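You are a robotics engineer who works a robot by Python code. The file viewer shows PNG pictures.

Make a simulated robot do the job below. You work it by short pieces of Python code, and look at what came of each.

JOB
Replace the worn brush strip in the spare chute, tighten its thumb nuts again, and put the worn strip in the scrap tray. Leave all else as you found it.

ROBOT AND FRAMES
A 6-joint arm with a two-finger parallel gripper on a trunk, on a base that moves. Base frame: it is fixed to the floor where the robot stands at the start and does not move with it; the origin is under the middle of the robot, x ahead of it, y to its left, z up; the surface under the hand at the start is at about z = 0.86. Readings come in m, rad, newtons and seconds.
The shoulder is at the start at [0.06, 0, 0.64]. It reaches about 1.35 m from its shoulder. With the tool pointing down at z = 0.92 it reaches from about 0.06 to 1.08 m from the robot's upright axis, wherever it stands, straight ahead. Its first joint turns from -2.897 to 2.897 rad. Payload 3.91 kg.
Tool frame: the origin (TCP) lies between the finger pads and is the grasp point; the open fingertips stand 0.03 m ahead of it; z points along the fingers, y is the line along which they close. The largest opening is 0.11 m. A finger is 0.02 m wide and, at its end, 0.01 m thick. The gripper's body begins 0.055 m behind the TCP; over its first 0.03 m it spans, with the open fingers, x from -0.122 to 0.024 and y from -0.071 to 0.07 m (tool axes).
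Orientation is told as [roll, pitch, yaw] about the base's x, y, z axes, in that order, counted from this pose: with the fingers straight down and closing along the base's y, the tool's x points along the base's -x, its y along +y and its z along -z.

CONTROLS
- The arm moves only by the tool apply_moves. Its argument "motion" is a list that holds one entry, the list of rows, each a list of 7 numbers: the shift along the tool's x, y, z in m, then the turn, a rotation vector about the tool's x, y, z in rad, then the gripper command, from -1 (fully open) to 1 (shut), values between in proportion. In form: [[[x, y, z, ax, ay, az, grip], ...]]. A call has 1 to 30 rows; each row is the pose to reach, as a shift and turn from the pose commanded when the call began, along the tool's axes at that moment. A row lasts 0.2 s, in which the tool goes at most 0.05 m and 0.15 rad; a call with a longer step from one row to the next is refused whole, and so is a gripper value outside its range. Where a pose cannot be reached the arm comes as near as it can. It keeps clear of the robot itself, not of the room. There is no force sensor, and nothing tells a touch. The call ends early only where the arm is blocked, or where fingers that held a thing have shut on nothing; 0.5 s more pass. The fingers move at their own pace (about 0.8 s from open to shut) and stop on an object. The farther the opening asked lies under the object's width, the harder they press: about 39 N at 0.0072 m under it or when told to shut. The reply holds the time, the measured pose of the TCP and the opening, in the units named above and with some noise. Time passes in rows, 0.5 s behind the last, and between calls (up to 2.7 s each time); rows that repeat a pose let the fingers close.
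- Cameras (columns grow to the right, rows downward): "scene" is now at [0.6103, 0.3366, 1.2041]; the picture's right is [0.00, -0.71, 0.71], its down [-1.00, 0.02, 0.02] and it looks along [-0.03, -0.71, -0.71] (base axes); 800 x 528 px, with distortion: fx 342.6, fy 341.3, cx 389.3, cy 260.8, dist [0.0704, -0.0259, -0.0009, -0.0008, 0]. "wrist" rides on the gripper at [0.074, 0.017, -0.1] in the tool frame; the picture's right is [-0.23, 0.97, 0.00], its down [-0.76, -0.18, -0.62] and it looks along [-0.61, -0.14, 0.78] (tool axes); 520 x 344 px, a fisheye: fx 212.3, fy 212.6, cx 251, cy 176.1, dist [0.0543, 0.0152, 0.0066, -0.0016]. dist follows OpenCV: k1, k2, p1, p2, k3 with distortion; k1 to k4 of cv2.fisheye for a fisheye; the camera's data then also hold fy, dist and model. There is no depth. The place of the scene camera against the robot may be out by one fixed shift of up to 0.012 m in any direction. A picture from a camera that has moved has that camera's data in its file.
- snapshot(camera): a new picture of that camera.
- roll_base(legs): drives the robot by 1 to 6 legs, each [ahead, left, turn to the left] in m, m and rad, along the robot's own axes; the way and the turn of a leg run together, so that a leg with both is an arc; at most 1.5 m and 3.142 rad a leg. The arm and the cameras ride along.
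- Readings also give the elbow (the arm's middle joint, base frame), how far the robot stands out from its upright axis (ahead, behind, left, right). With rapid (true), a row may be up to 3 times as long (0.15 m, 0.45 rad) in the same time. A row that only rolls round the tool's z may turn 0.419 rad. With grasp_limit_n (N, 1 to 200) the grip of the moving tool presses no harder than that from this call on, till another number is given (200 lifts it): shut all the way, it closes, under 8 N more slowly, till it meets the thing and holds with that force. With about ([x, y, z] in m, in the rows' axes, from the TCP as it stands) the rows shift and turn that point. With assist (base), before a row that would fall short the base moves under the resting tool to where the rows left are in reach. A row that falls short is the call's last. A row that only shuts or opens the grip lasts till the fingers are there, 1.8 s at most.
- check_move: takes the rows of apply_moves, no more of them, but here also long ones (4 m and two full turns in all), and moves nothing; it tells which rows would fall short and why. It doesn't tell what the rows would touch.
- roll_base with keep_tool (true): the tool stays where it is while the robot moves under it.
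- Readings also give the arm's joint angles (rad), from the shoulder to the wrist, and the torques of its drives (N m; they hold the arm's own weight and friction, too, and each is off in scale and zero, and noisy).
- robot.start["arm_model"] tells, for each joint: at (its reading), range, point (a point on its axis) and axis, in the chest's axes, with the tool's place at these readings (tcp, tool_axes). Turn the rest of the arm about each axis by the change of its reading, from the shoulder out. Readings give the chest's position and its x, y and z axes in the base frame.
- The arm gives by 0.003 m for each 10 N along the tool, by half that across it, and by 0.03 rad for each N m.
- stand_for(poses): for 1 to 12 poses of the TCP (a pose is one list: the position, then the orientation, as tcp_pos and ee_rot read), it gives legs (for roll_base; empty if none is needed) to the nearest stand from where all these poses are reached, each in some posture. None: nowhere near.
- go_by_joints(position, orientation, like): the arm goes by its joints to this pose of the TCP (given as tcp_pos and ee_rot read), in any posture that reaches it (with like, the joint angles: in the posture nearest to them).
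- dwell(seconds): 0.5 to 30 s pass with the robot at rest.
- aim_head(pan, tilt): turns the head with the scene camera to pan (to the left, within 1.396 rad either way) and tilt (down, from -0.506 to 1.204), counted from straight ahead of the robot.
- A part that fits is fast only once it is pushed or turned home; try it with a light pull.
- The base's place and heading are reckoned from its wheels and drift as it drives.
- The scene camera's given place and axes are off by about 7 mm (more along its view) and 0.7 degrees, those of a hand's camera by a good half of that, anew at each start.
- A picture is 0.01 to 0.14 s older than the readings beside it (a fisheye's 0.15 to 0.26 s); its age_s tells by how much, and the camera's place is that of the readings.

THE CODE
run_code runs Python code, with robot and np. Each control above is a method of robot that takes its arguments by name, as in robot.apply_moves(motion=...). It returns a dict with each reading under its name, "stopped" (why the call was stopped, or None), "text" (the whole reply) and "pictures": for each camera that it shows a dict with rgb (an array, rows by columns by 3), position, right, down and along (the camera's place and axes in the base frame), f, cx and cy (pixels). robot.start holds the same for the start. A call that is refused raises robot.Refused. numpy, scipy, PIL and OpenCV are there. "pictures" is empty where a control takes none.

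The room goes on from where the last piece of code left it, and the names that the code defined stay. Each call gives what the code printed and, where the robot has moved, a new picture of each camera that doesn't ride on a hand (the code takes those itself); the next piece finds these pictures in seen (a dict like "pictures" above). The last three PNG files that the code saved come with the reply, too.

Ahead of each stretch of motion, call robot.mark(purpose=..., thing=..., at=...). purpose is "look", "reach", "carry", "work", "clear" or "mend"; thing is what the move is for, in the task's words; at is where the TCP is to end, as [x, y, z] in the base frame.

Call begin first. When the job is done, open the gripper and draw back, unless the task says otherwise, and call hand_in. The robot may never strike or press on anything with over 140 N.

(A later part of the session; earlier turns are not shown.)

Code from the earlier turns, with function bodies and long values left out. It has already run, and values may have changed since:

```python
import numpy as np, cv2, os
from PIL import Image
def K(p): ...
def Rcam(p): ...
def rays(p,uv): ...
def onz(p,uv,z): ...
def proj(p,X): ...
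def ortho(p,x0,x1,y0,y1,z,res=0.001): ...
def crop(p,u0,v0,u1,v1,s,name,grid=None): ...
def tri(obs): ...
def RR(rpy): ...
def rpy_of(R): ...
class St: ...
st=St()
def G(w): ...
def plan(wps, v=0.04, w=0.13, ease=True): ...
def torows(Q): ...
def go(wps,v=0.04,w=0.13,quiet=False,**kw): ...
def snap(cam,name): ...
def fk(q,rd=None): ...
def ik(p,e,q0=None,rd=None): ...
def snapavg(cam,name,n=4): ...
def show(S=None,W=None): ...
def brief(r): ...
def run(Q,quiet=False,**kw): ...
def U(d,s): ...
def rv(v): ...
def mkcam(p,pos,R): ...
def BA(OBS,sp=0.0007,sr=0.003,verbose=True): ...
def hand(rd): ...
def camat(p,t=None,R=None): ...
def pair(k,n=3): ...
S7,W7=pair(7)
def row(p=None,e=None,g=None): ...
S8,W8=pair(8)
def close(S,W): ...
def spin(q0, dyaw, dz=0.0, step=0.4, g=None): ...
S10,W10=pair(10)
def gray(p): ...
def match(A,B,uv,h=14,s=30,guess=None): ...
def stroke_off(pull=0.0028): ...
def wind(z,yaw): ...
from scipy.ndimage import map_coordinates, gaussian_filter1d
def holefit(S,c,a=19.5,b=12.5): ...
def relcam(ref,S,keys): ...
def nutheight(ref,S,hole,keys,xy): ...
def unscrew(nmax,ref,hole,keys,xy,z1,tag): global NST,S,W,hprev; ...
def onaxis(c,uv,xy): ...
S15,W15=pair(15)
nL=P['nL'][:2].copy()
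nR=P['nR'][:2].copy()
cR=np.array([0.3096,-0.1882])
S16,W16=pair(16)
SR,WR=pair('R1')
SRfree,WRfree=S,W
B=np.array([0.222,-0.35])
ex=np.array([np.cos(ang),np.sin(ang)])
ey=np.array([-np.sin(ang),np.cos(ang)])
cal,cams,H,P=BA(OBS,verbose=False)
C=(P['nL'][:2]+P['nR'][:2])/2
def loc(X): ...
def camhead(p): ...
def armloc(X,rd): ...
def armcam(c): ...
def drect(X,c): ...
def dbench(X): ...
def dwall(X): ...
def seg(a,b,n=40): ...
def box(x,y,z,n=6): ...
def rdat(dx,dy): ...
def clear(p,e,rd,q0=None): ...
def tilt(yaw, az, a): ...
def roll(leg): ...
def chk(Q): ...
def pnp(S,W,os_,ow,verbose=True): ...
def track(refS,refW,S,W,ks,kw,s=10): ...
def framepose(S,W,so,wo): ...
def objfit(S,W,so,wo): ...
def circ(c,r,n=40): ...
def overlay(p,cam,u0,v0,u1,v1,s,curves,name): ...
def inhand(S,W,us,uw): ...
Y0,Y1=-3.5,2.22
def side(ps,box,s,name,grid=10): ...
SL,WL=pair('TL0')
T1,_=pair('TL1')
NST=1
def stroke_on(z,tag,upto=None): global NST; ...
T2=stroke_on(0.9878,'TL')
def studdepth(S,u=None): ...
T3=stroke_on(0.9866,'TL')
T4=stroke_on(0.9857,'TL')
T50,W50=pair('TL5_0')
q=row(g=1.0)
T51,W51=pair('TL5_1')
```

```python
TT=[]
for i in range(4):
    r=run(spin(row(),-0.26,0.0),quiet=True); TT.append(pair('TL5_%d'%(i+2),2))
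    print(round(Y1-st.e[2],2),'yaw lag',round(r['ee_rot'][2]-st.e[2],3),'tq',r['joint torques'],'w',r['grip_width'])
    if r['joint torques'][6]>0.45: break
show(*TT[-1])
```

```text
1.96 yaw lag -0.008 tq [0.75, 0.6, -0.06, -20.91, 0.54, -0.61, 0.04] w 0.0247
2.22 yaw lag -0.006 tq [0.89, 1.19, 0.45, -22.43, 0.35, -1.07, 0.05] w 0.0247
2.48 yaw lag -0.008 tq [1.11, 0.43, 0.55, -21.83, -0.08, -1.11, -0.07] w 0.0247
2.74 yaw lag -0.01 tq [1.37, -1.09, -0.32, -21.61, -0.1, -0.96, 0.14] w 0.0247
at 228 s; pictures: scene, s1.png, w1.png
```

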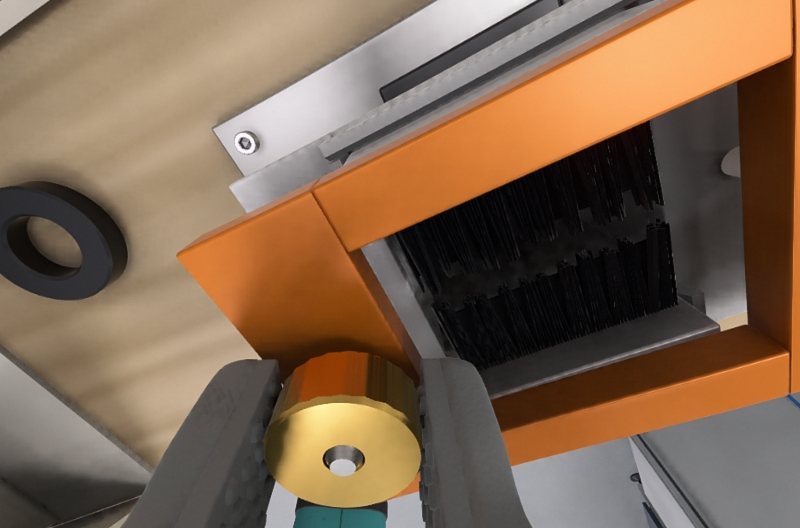

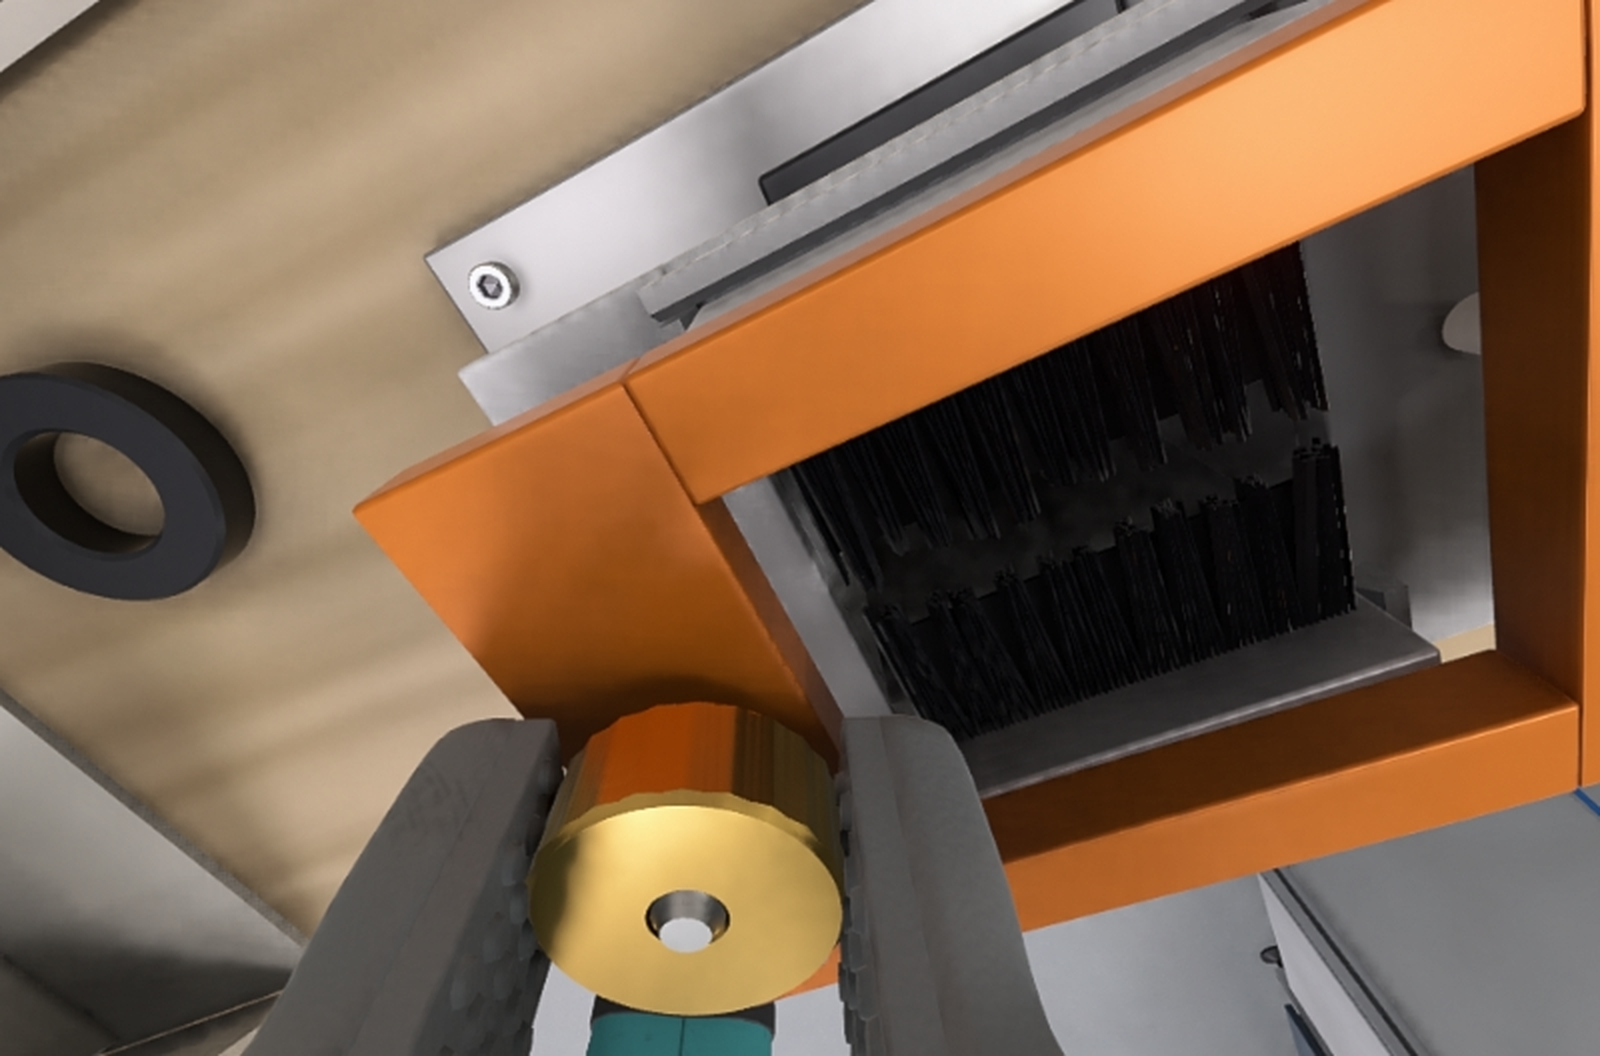

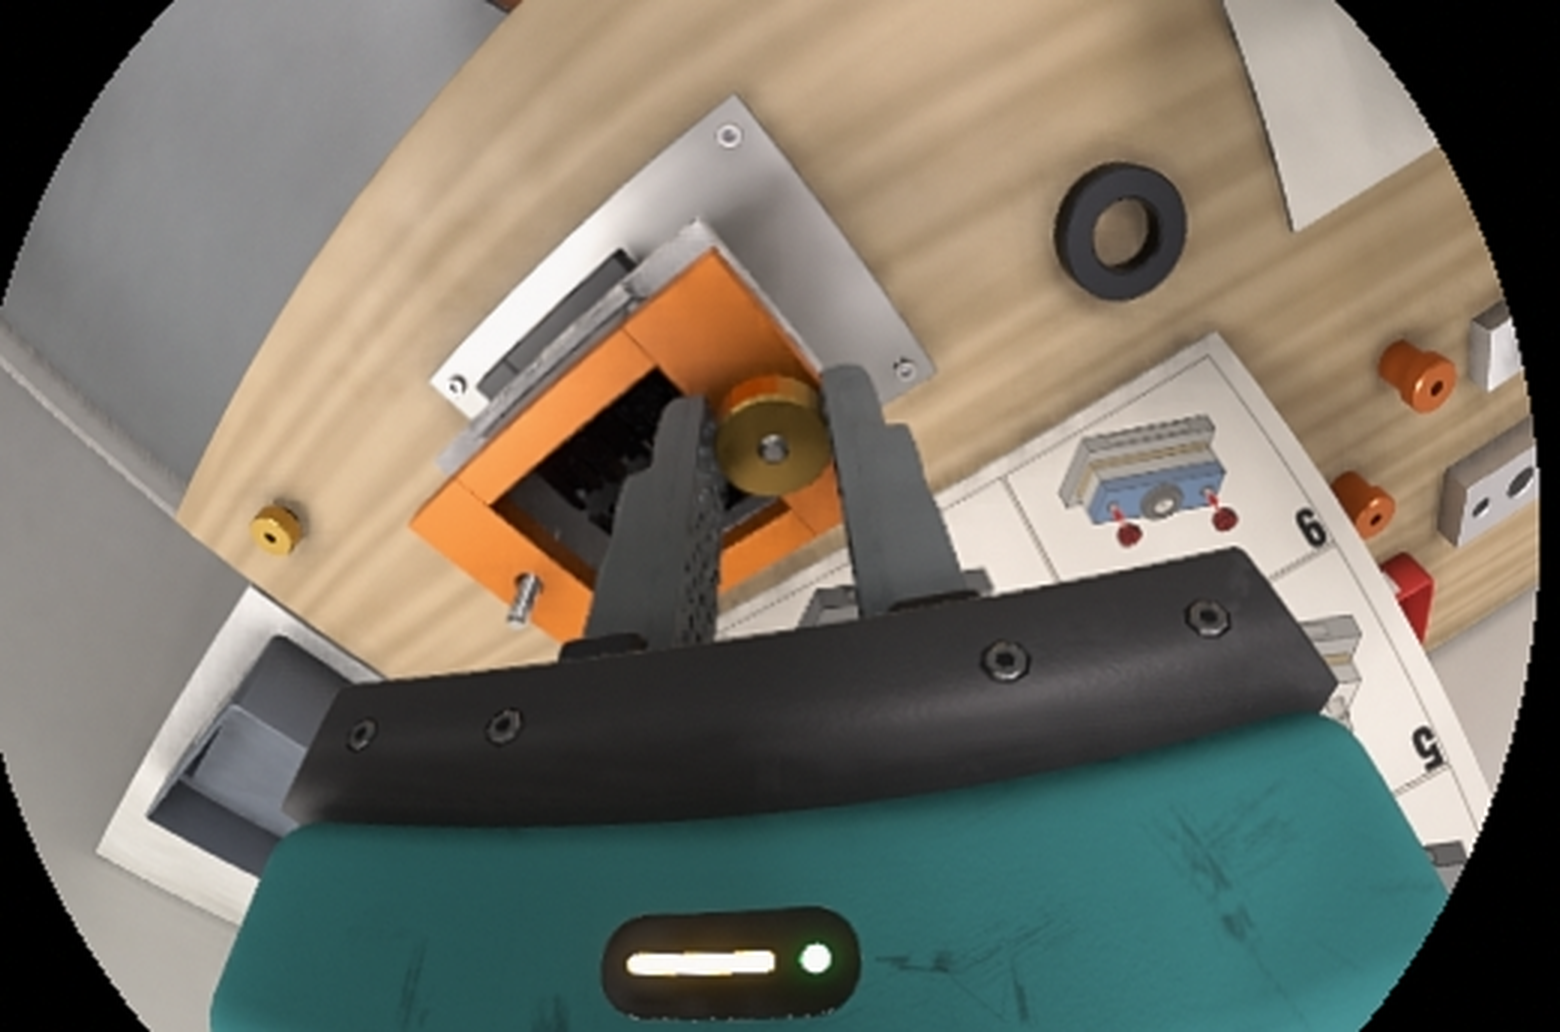

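```python
S,W=TT[-1]
t,R=pnp(S,W,U(dict(bFL=(424,259),sFL=(489,285),pFL=(459,378),gFR=(1438,656)),2),U(dict(bNL=(734,94),bFL=(936,371),bNR=(429,381),sNL=(729,135),sFL=(906,371),sNR=(456,384),pNL=(700,219),c2=(1295,232)),3))
x=objfit(S,W,U(dict(FL=(355,513),eFL=(626,383),iFL=(698,504),iFR=(1586,108),iNR=(1580,708),eNR=(1581,787)),2),U(dict(NL=(716,247),NR=(409,526),eNL=(623,326),eNR=(456,482),iNL=(659,367),iNR=(492,508)),3))
crop(S,480,280,800,450,5,'a.png',20); crop(S8,480,280,800,450,5,'b.png',20)
```

```text
pnp d [ 0.0018 -0.0009 -0.0012 -0.0029  0.0049  0.0069] rms 0.61 t [ 0.3172 -0.0996  0.9825] rpy [-0.002   0.0078 -0.5232] t-cmd [-0.0017 -0.0021 -0.0019]
frame offset [ 0.0003  0.0001  0.     -0.0259  0.0064  0.0017] rms 0.9882262397233257
at 228 s; pictures: a.png, b.png
```

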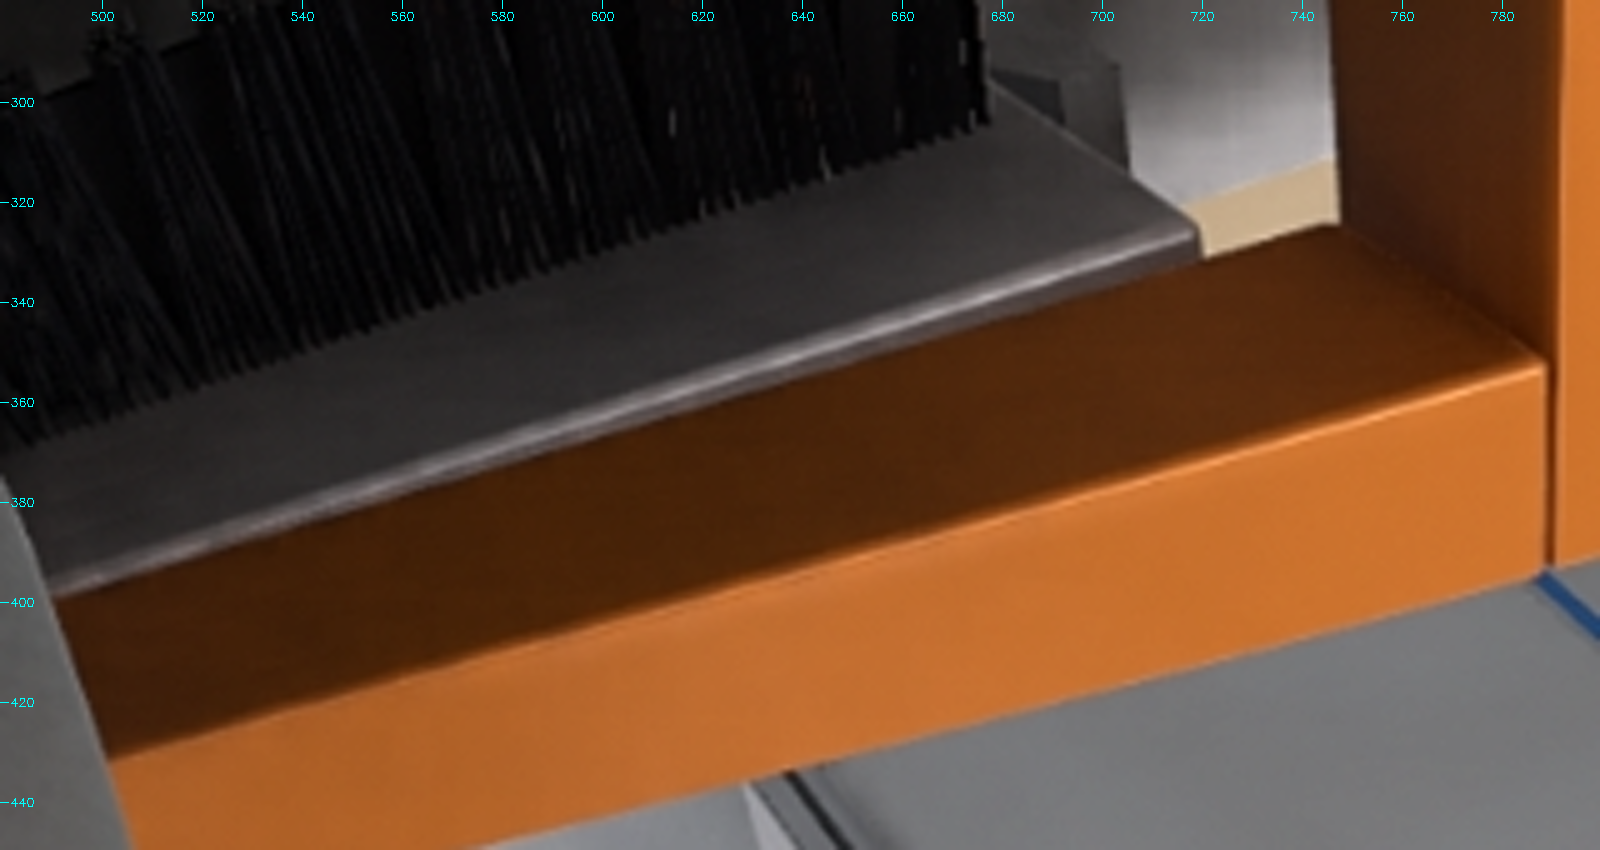

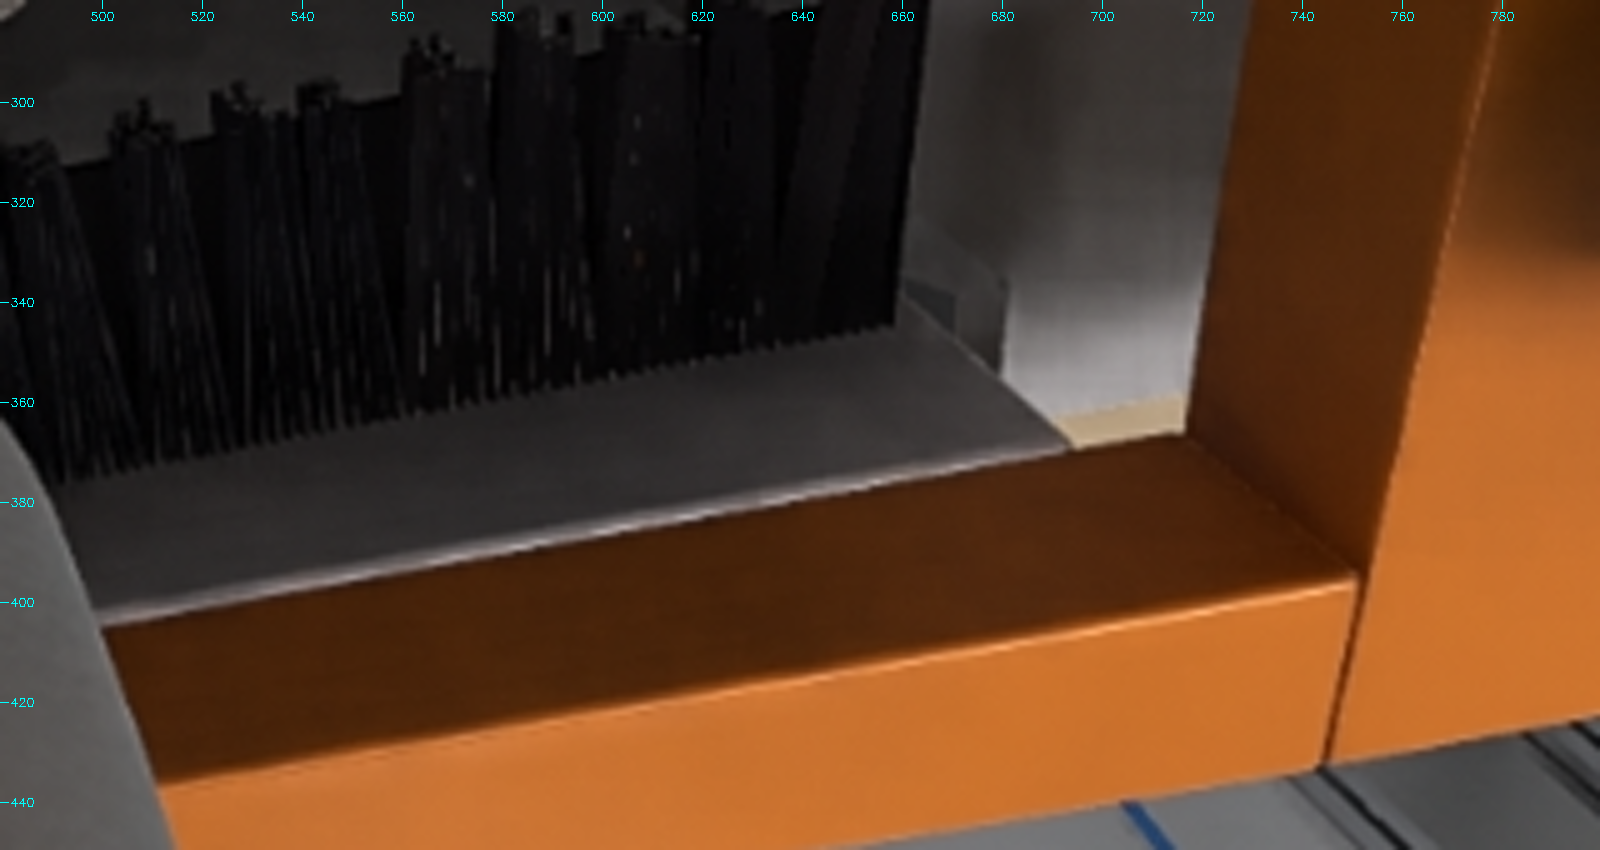

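```python
ims=[]
for S_,W_ in [(S8,W8),(T51,W51)]+TT:
    c=camat(S_); u,v=proj(c,P['gFR'])[0]; u=int(u);v=min(int(v),528-35)
    ims.append(crop(S_,u-45,v-35,u+35,v+35,6,'a.png',20))
Image.fromarray(np.vstack([np.hstack(ims[:3]),np.hstack(ims[3:])])).save('a.png')
```

```text
at 228 s; pictures: a.png
```

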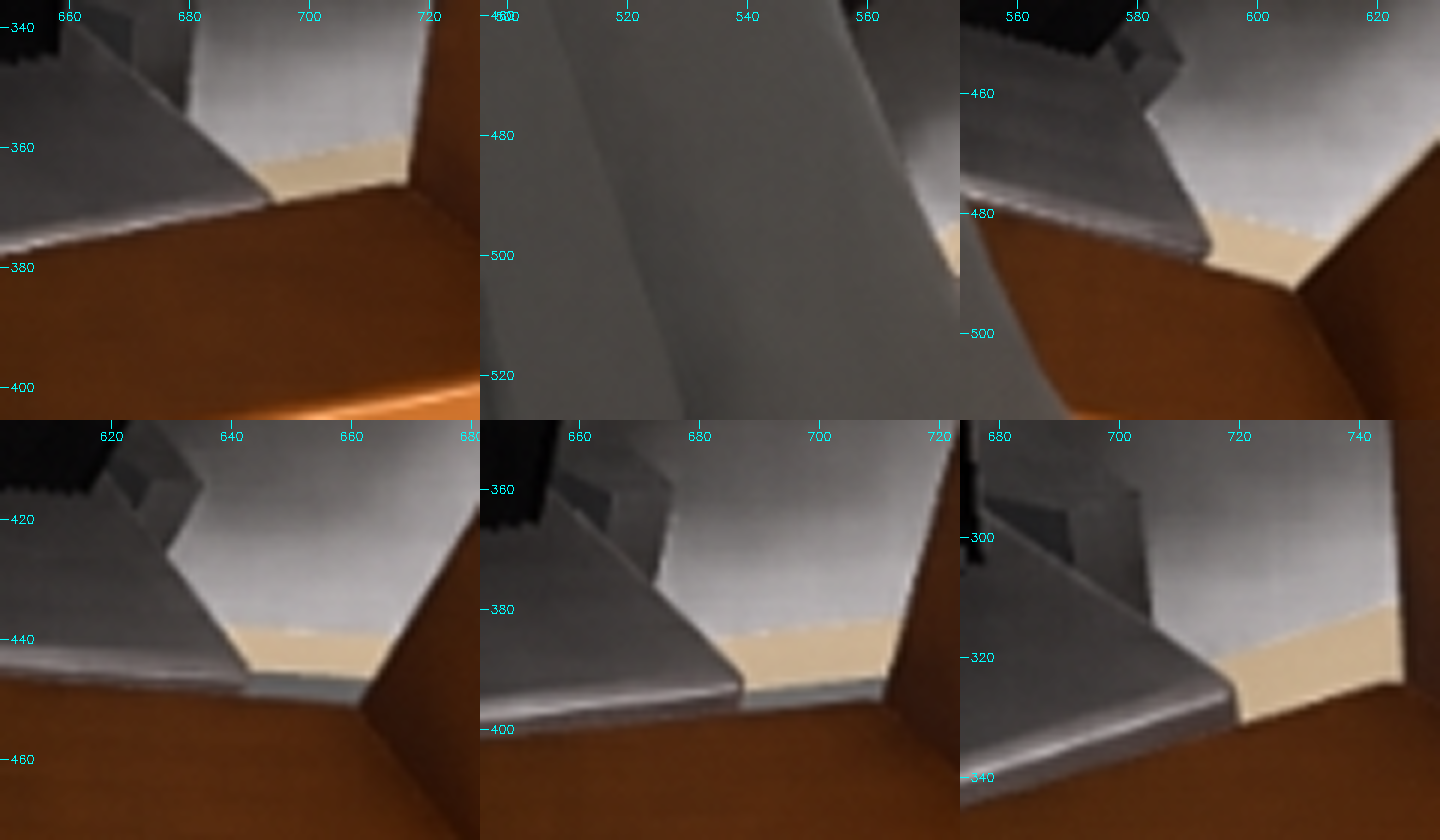

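```python
ims=[]
P['wNL']=np.r_[C+0.0263*ex+0.0275*ey,0.9410]
for S_ in (S15,S16,SR,SRfree):
    c=camat(S_); u,v=proj(c,P['wNL'])[0]; u=min(int(u),760);v=min(int(v),528-35)
    ims.append(crop(S_,u-65,v-35,u+35,v+35,7,'a.png',20))
Image.fromarray(np.vstack([np.hstack(ims[:2]),np.hstack(ims[2:])])).save('a.png')
def edgepts(p,c,X,ctr,rng=3.0):
    im=p['rgb'].astype(float); uv=proj(c,X); c0=proj(c,ctr)[0]; out=[]
    for q in uv:
        n=(q-c0)/np.linalg.norm(q-c0); s=np.arange(-rng,rng+.01,0.1); pts=q+s[:,None]*n
        v=np.stack([map_coordinates(im[:,:,k],[pts[:,1],pts[:,0]],order=3,mode='nearest') for k in range(3)],-1)
        g=np.linalg.norm(np.gradient(v,axis=0),axis=1); i=g.argmax(); out.append((*pts[i],g[i]))
    return np.array(out)
ims=[]
for p,(u,v) in ((S7,(384,493)),(S16,(387,491)),(S10,(384,493)),(T4,(390,494)),(SR,(402,483)),(T50,(403,483)),(T51,(379,453)),(TT[-1][0],(343,460))):
    ims.append(crop(p,u-25,v-19,u+25,v+21,8,'b.png',10))
Image.fromarray(np.vstack([np.hstack(ims[:4]),np.hstack(ims[4:])])).save('b.png')
```

```text
at 228 s; pictures: a.png, b.png
```

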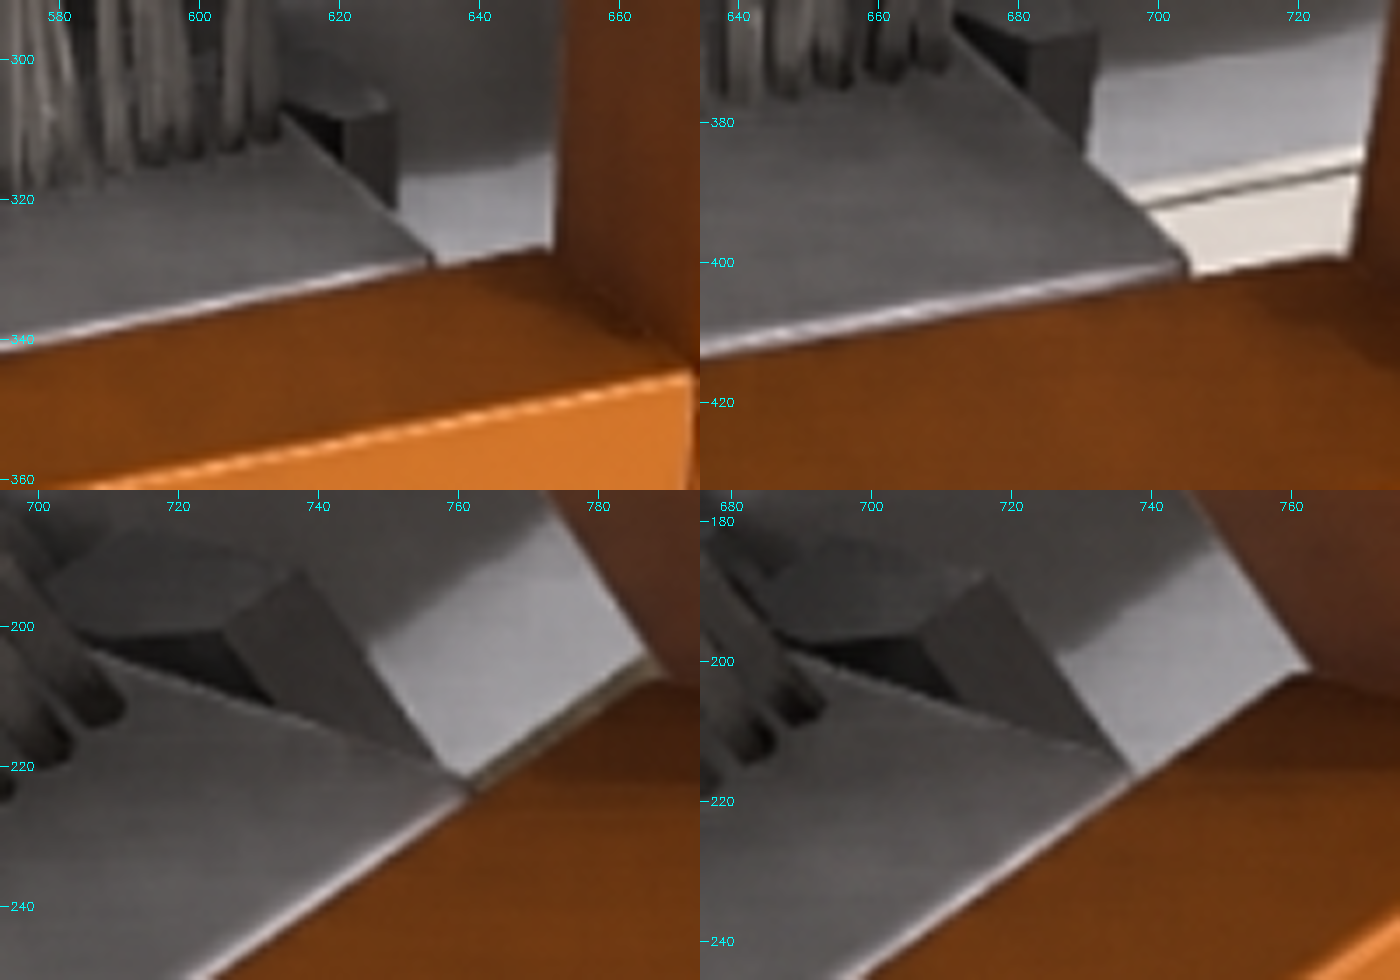

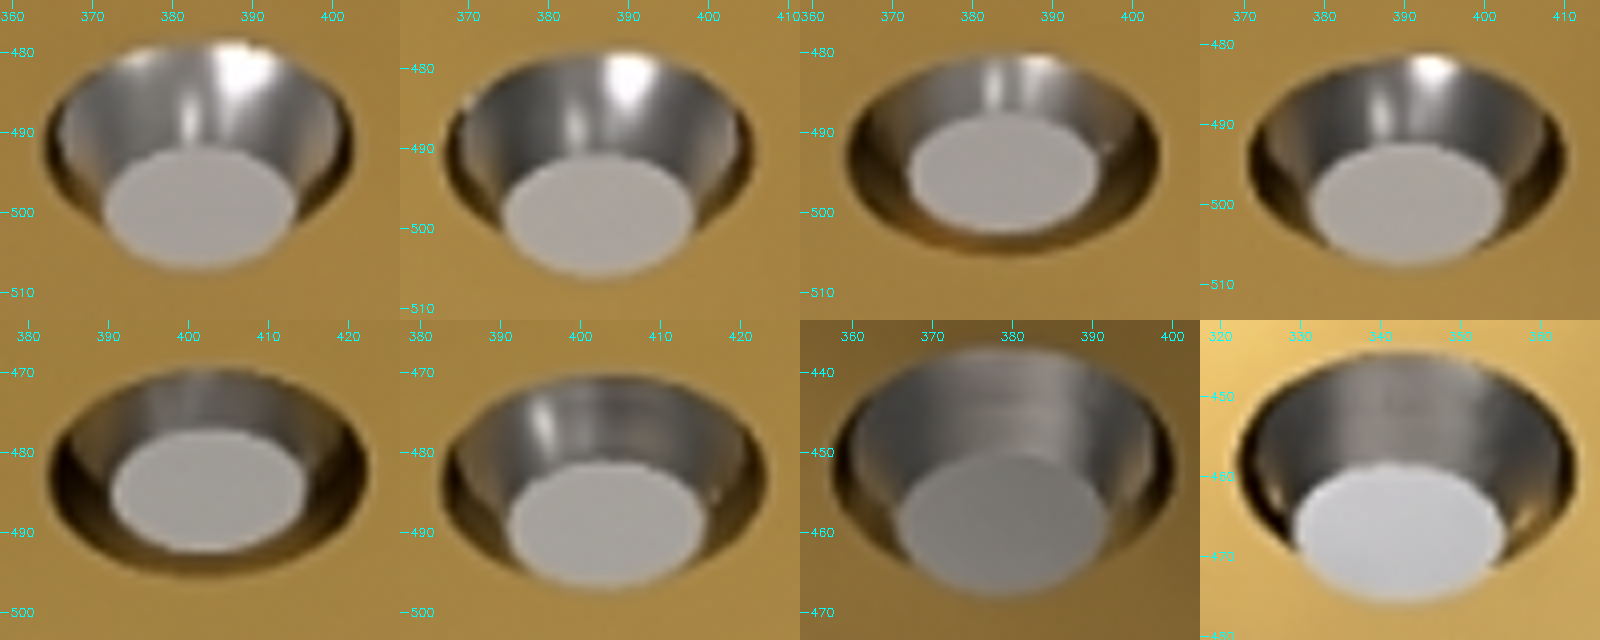

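```python
robot.mark(purpose='mend',thing='left thumb nut',at=[*nL,0.984])
r=run(spin(row(),1.2,0.0,0.3)); T56,W56=pair('TL5_6')
robot.mark(purpose='clear',thing='left thumb nut',at=[*nL,1.01])
r=run([row(g=G(0.042))])
robot.mark(purpose='reach',thing='right thumb nut',at=[*B,0.8935])
B2=B+[0.003,0.0012]
Q=plan([([*st.p[:2],1.008],None,None),([0.28,-0.2,1.02],[0,0,0.1],None),([0.238,-0.315,0.98],[0,0,-0.42],None),([*B2,0.94],[0,0,-0.5],None),([*B2,0.912],None,None)],v=0.03,w=0.145); chk(Q)
r=run(Q); S43,W43=pair(43); crop(S43,200,250,540,480,4,'a.png',20); crop(W43,190,90,330,190,8,'b.png',10)
```

```text
t 229.3 tcp [0.3155, -0.0993, 0.9839] rot [0.001, 0.002, 0.663] w 0.0247 stopped None
  cmd [ 0.3189 -0.0975  0.9844] [0.   0.   0.68]  q [0.642, -0.393, 0.0, 2.077, -0.003, 1.459, -1.307]  tq [-0.84, -0.87, -0.07, -20.4, 0.72, -0.5, 0.07]
t 229.9 tcp [0.3163, -0.0986, 0.9843] rot [0.003, -0.002, 0.673] w 0.0417 stopped None
  cmd [ 0.3189 -0.0975  0.9844] [0.   0.   0.68]  q [0.646, -0.393, 0.0, 2.075, 0.003, 1.459, -1.321]  tq [-0.36, -2.81, 0.58, -19.83, 0.36, 0.09, 0.13]
13 {'ub': 0.118, 'uc': 0.151, 'fA': 0.153, 'fB': 0.218, 'wr': 0.138, 'hand': 0.08, 'wall': 0.415} [ 1.1589 -0.1229  0.      1.9924 -0.0021  1.2712 -0.6607]
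t 233.5 tcp [0.2218, -0.3513, 0.9094] rot [0.0, 0.004, -0.505] w 0.0417 stopped None
  cmd [ 0.225  -0.3488  0.912 ] [ 0.   0.  -0.5]  q [1.173, -0.122, 0.0, 1.993, -0.002, 1.272, -0.67]  tq [0.19, -19.77, 0.21, -19.79, 0.34, 0.07, 0.14]
at 234 s; pictures: scene, a.png, b.png
```

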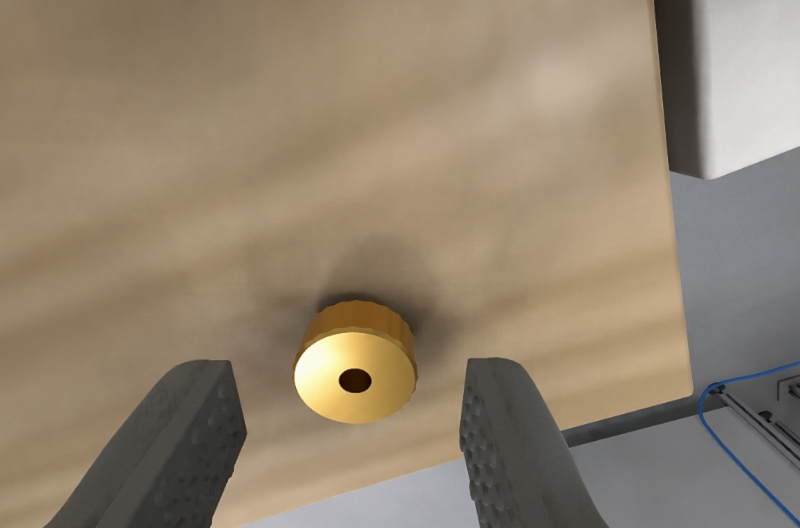

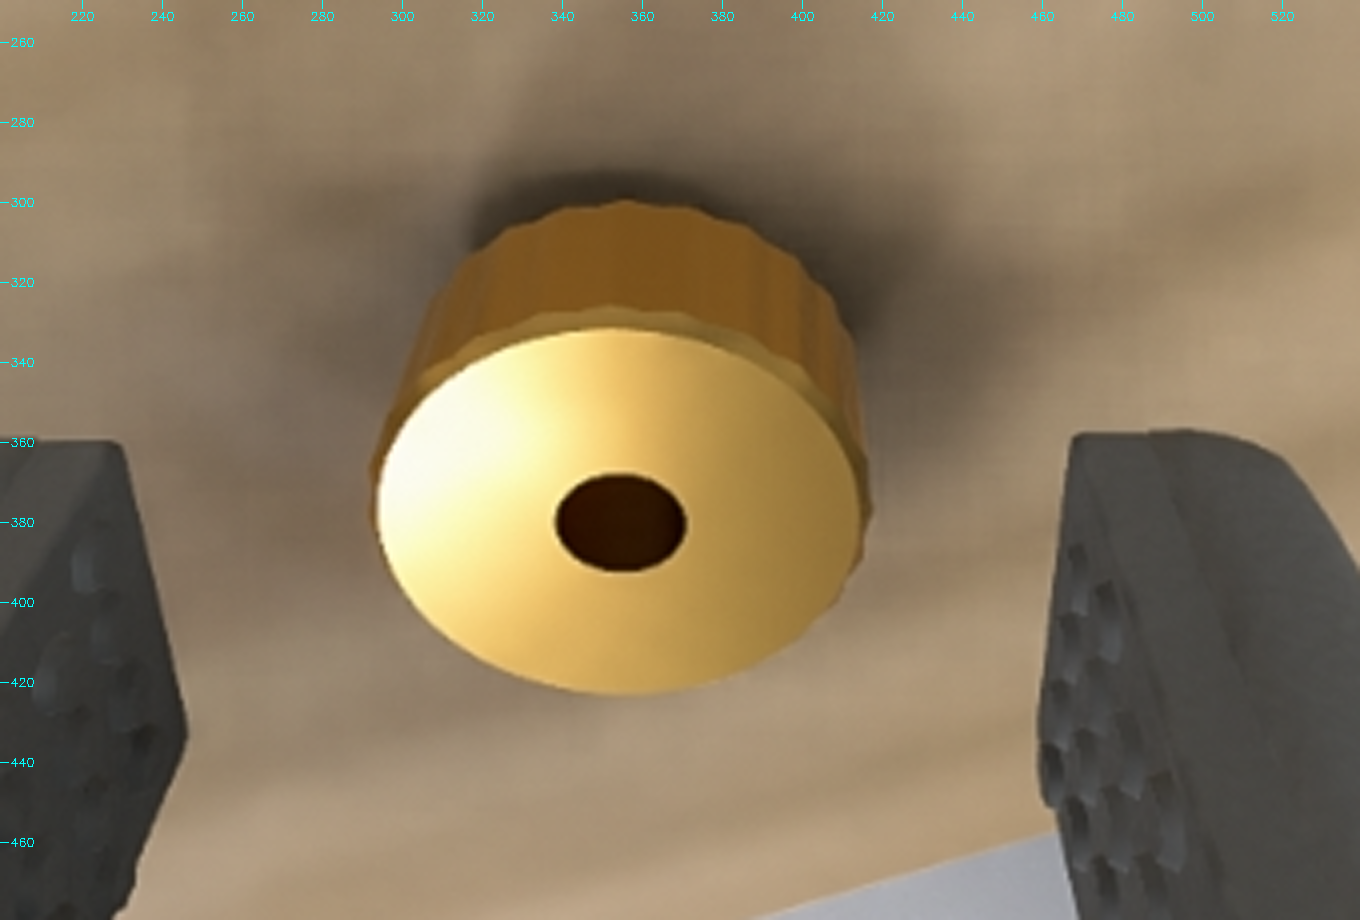

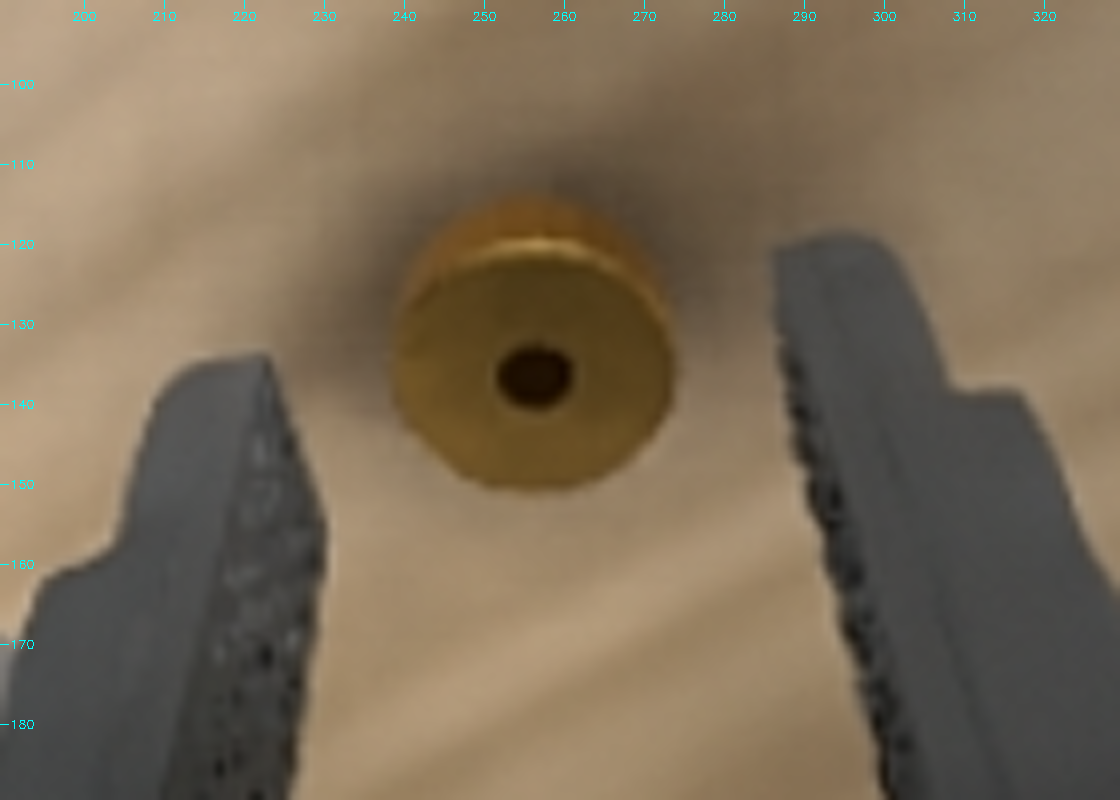

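```python
n=inhand(S43,W43,(354.6,380.2),(256.3,136.5)); print(n)
t,R=hand(st.last); d=R@(n-[-0.0003,0,0.018]); print(d); assert np.abs(d[:2]).max()<0.003
tgt=st.p+d
r=run([row(p=[*tgt[:2],z]) for z in (tgt[2]+0.011,tgt[2]+0.004,tgt[2])])
r=run([row(g=1.0)]); assert 0.023<r['grip_width']<0.027
robot.mark(purpose='carry',thing='right thumb nut',at=[*nR,0.988])
cR2=cR+[0.0015,0.0013]; Y0,Y1=-3.68,2.04
Q=plan([([*st.p[:2],0.93],None,None),([0.235,-0.325,0.99],[0,0,-0.1],None),([0.28,-0.24,1.022],[0,0,1.2],None),([*cR2,1.018],[0,0,Y1],None)],v=0.028,w=0.145)
q=Q[-1].copy(); q[2]=1.012; Q=np.vstack([Q,q]); chk(Q); r=run(Q)
S44,W44=pair(44); show(S44,W44); crop(S44,300,300,500,528,5,'a.png',10)
```

```text
[-0.0004 -0.0002  0.034 ]
[-0.     -0.0002 -0.016 ]
t 234.8 tcp [0.2218, -0.3512, 0.8941] rot [0.0, 0.004, -0.505] w 0.0417 stopped None
  cmd [ 0.225 -0.349  0.896] [ 0.   0.  -0.5]  q [1.173, -0.117, 0.0, 2.016, -0.002, 1.243, -0.67]  tq [0.45, -19.44, 0.46, -18.76, 0.16, -0.08, 0.11]
t 235.3 tcp [0.2218, -0.3515, 0.894] rot [0.0, 0.005, -0.505] w 0.0249 stopped None
  cmd [ 0.225 -0.349  0.896] [ 0.   0.  -0.5]  q [1.173, -0.115, 0.0, 2.016, -0.002, 1.244, -0.67]  tq [0.99, -17.78, 0.55, -19.13, 0.37, 0.01, 0.09]
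22 {'ub': 0.117, 'uc': 0.149, 'fA': 0.21, 'fB': 0.225, 'wr': 0.187, 'hand': 0.089, 'wall': 0.447} [ 0.8121 -0.299   0.      1.9573 -0.0027  1.4819 -2.8543]
t 240.3 tcp [0.3088, -0.1882, 1.0108] rot [-0.001, 0.0, 2.037] w 0.0249 stopped None
  cmd [ 0.3111 -0.1869  1.012 ] [0.   0.   2.04]  q [0.826, -0.298, 0.0, 1.958, 0.0, 1.48, -2.866]  tq [0.71, -8.76, -0.06, -19.73, 0.15, 0.18, -0.03]
at 240 s; pictures: scene, s1.png, w1.png, a.png
```

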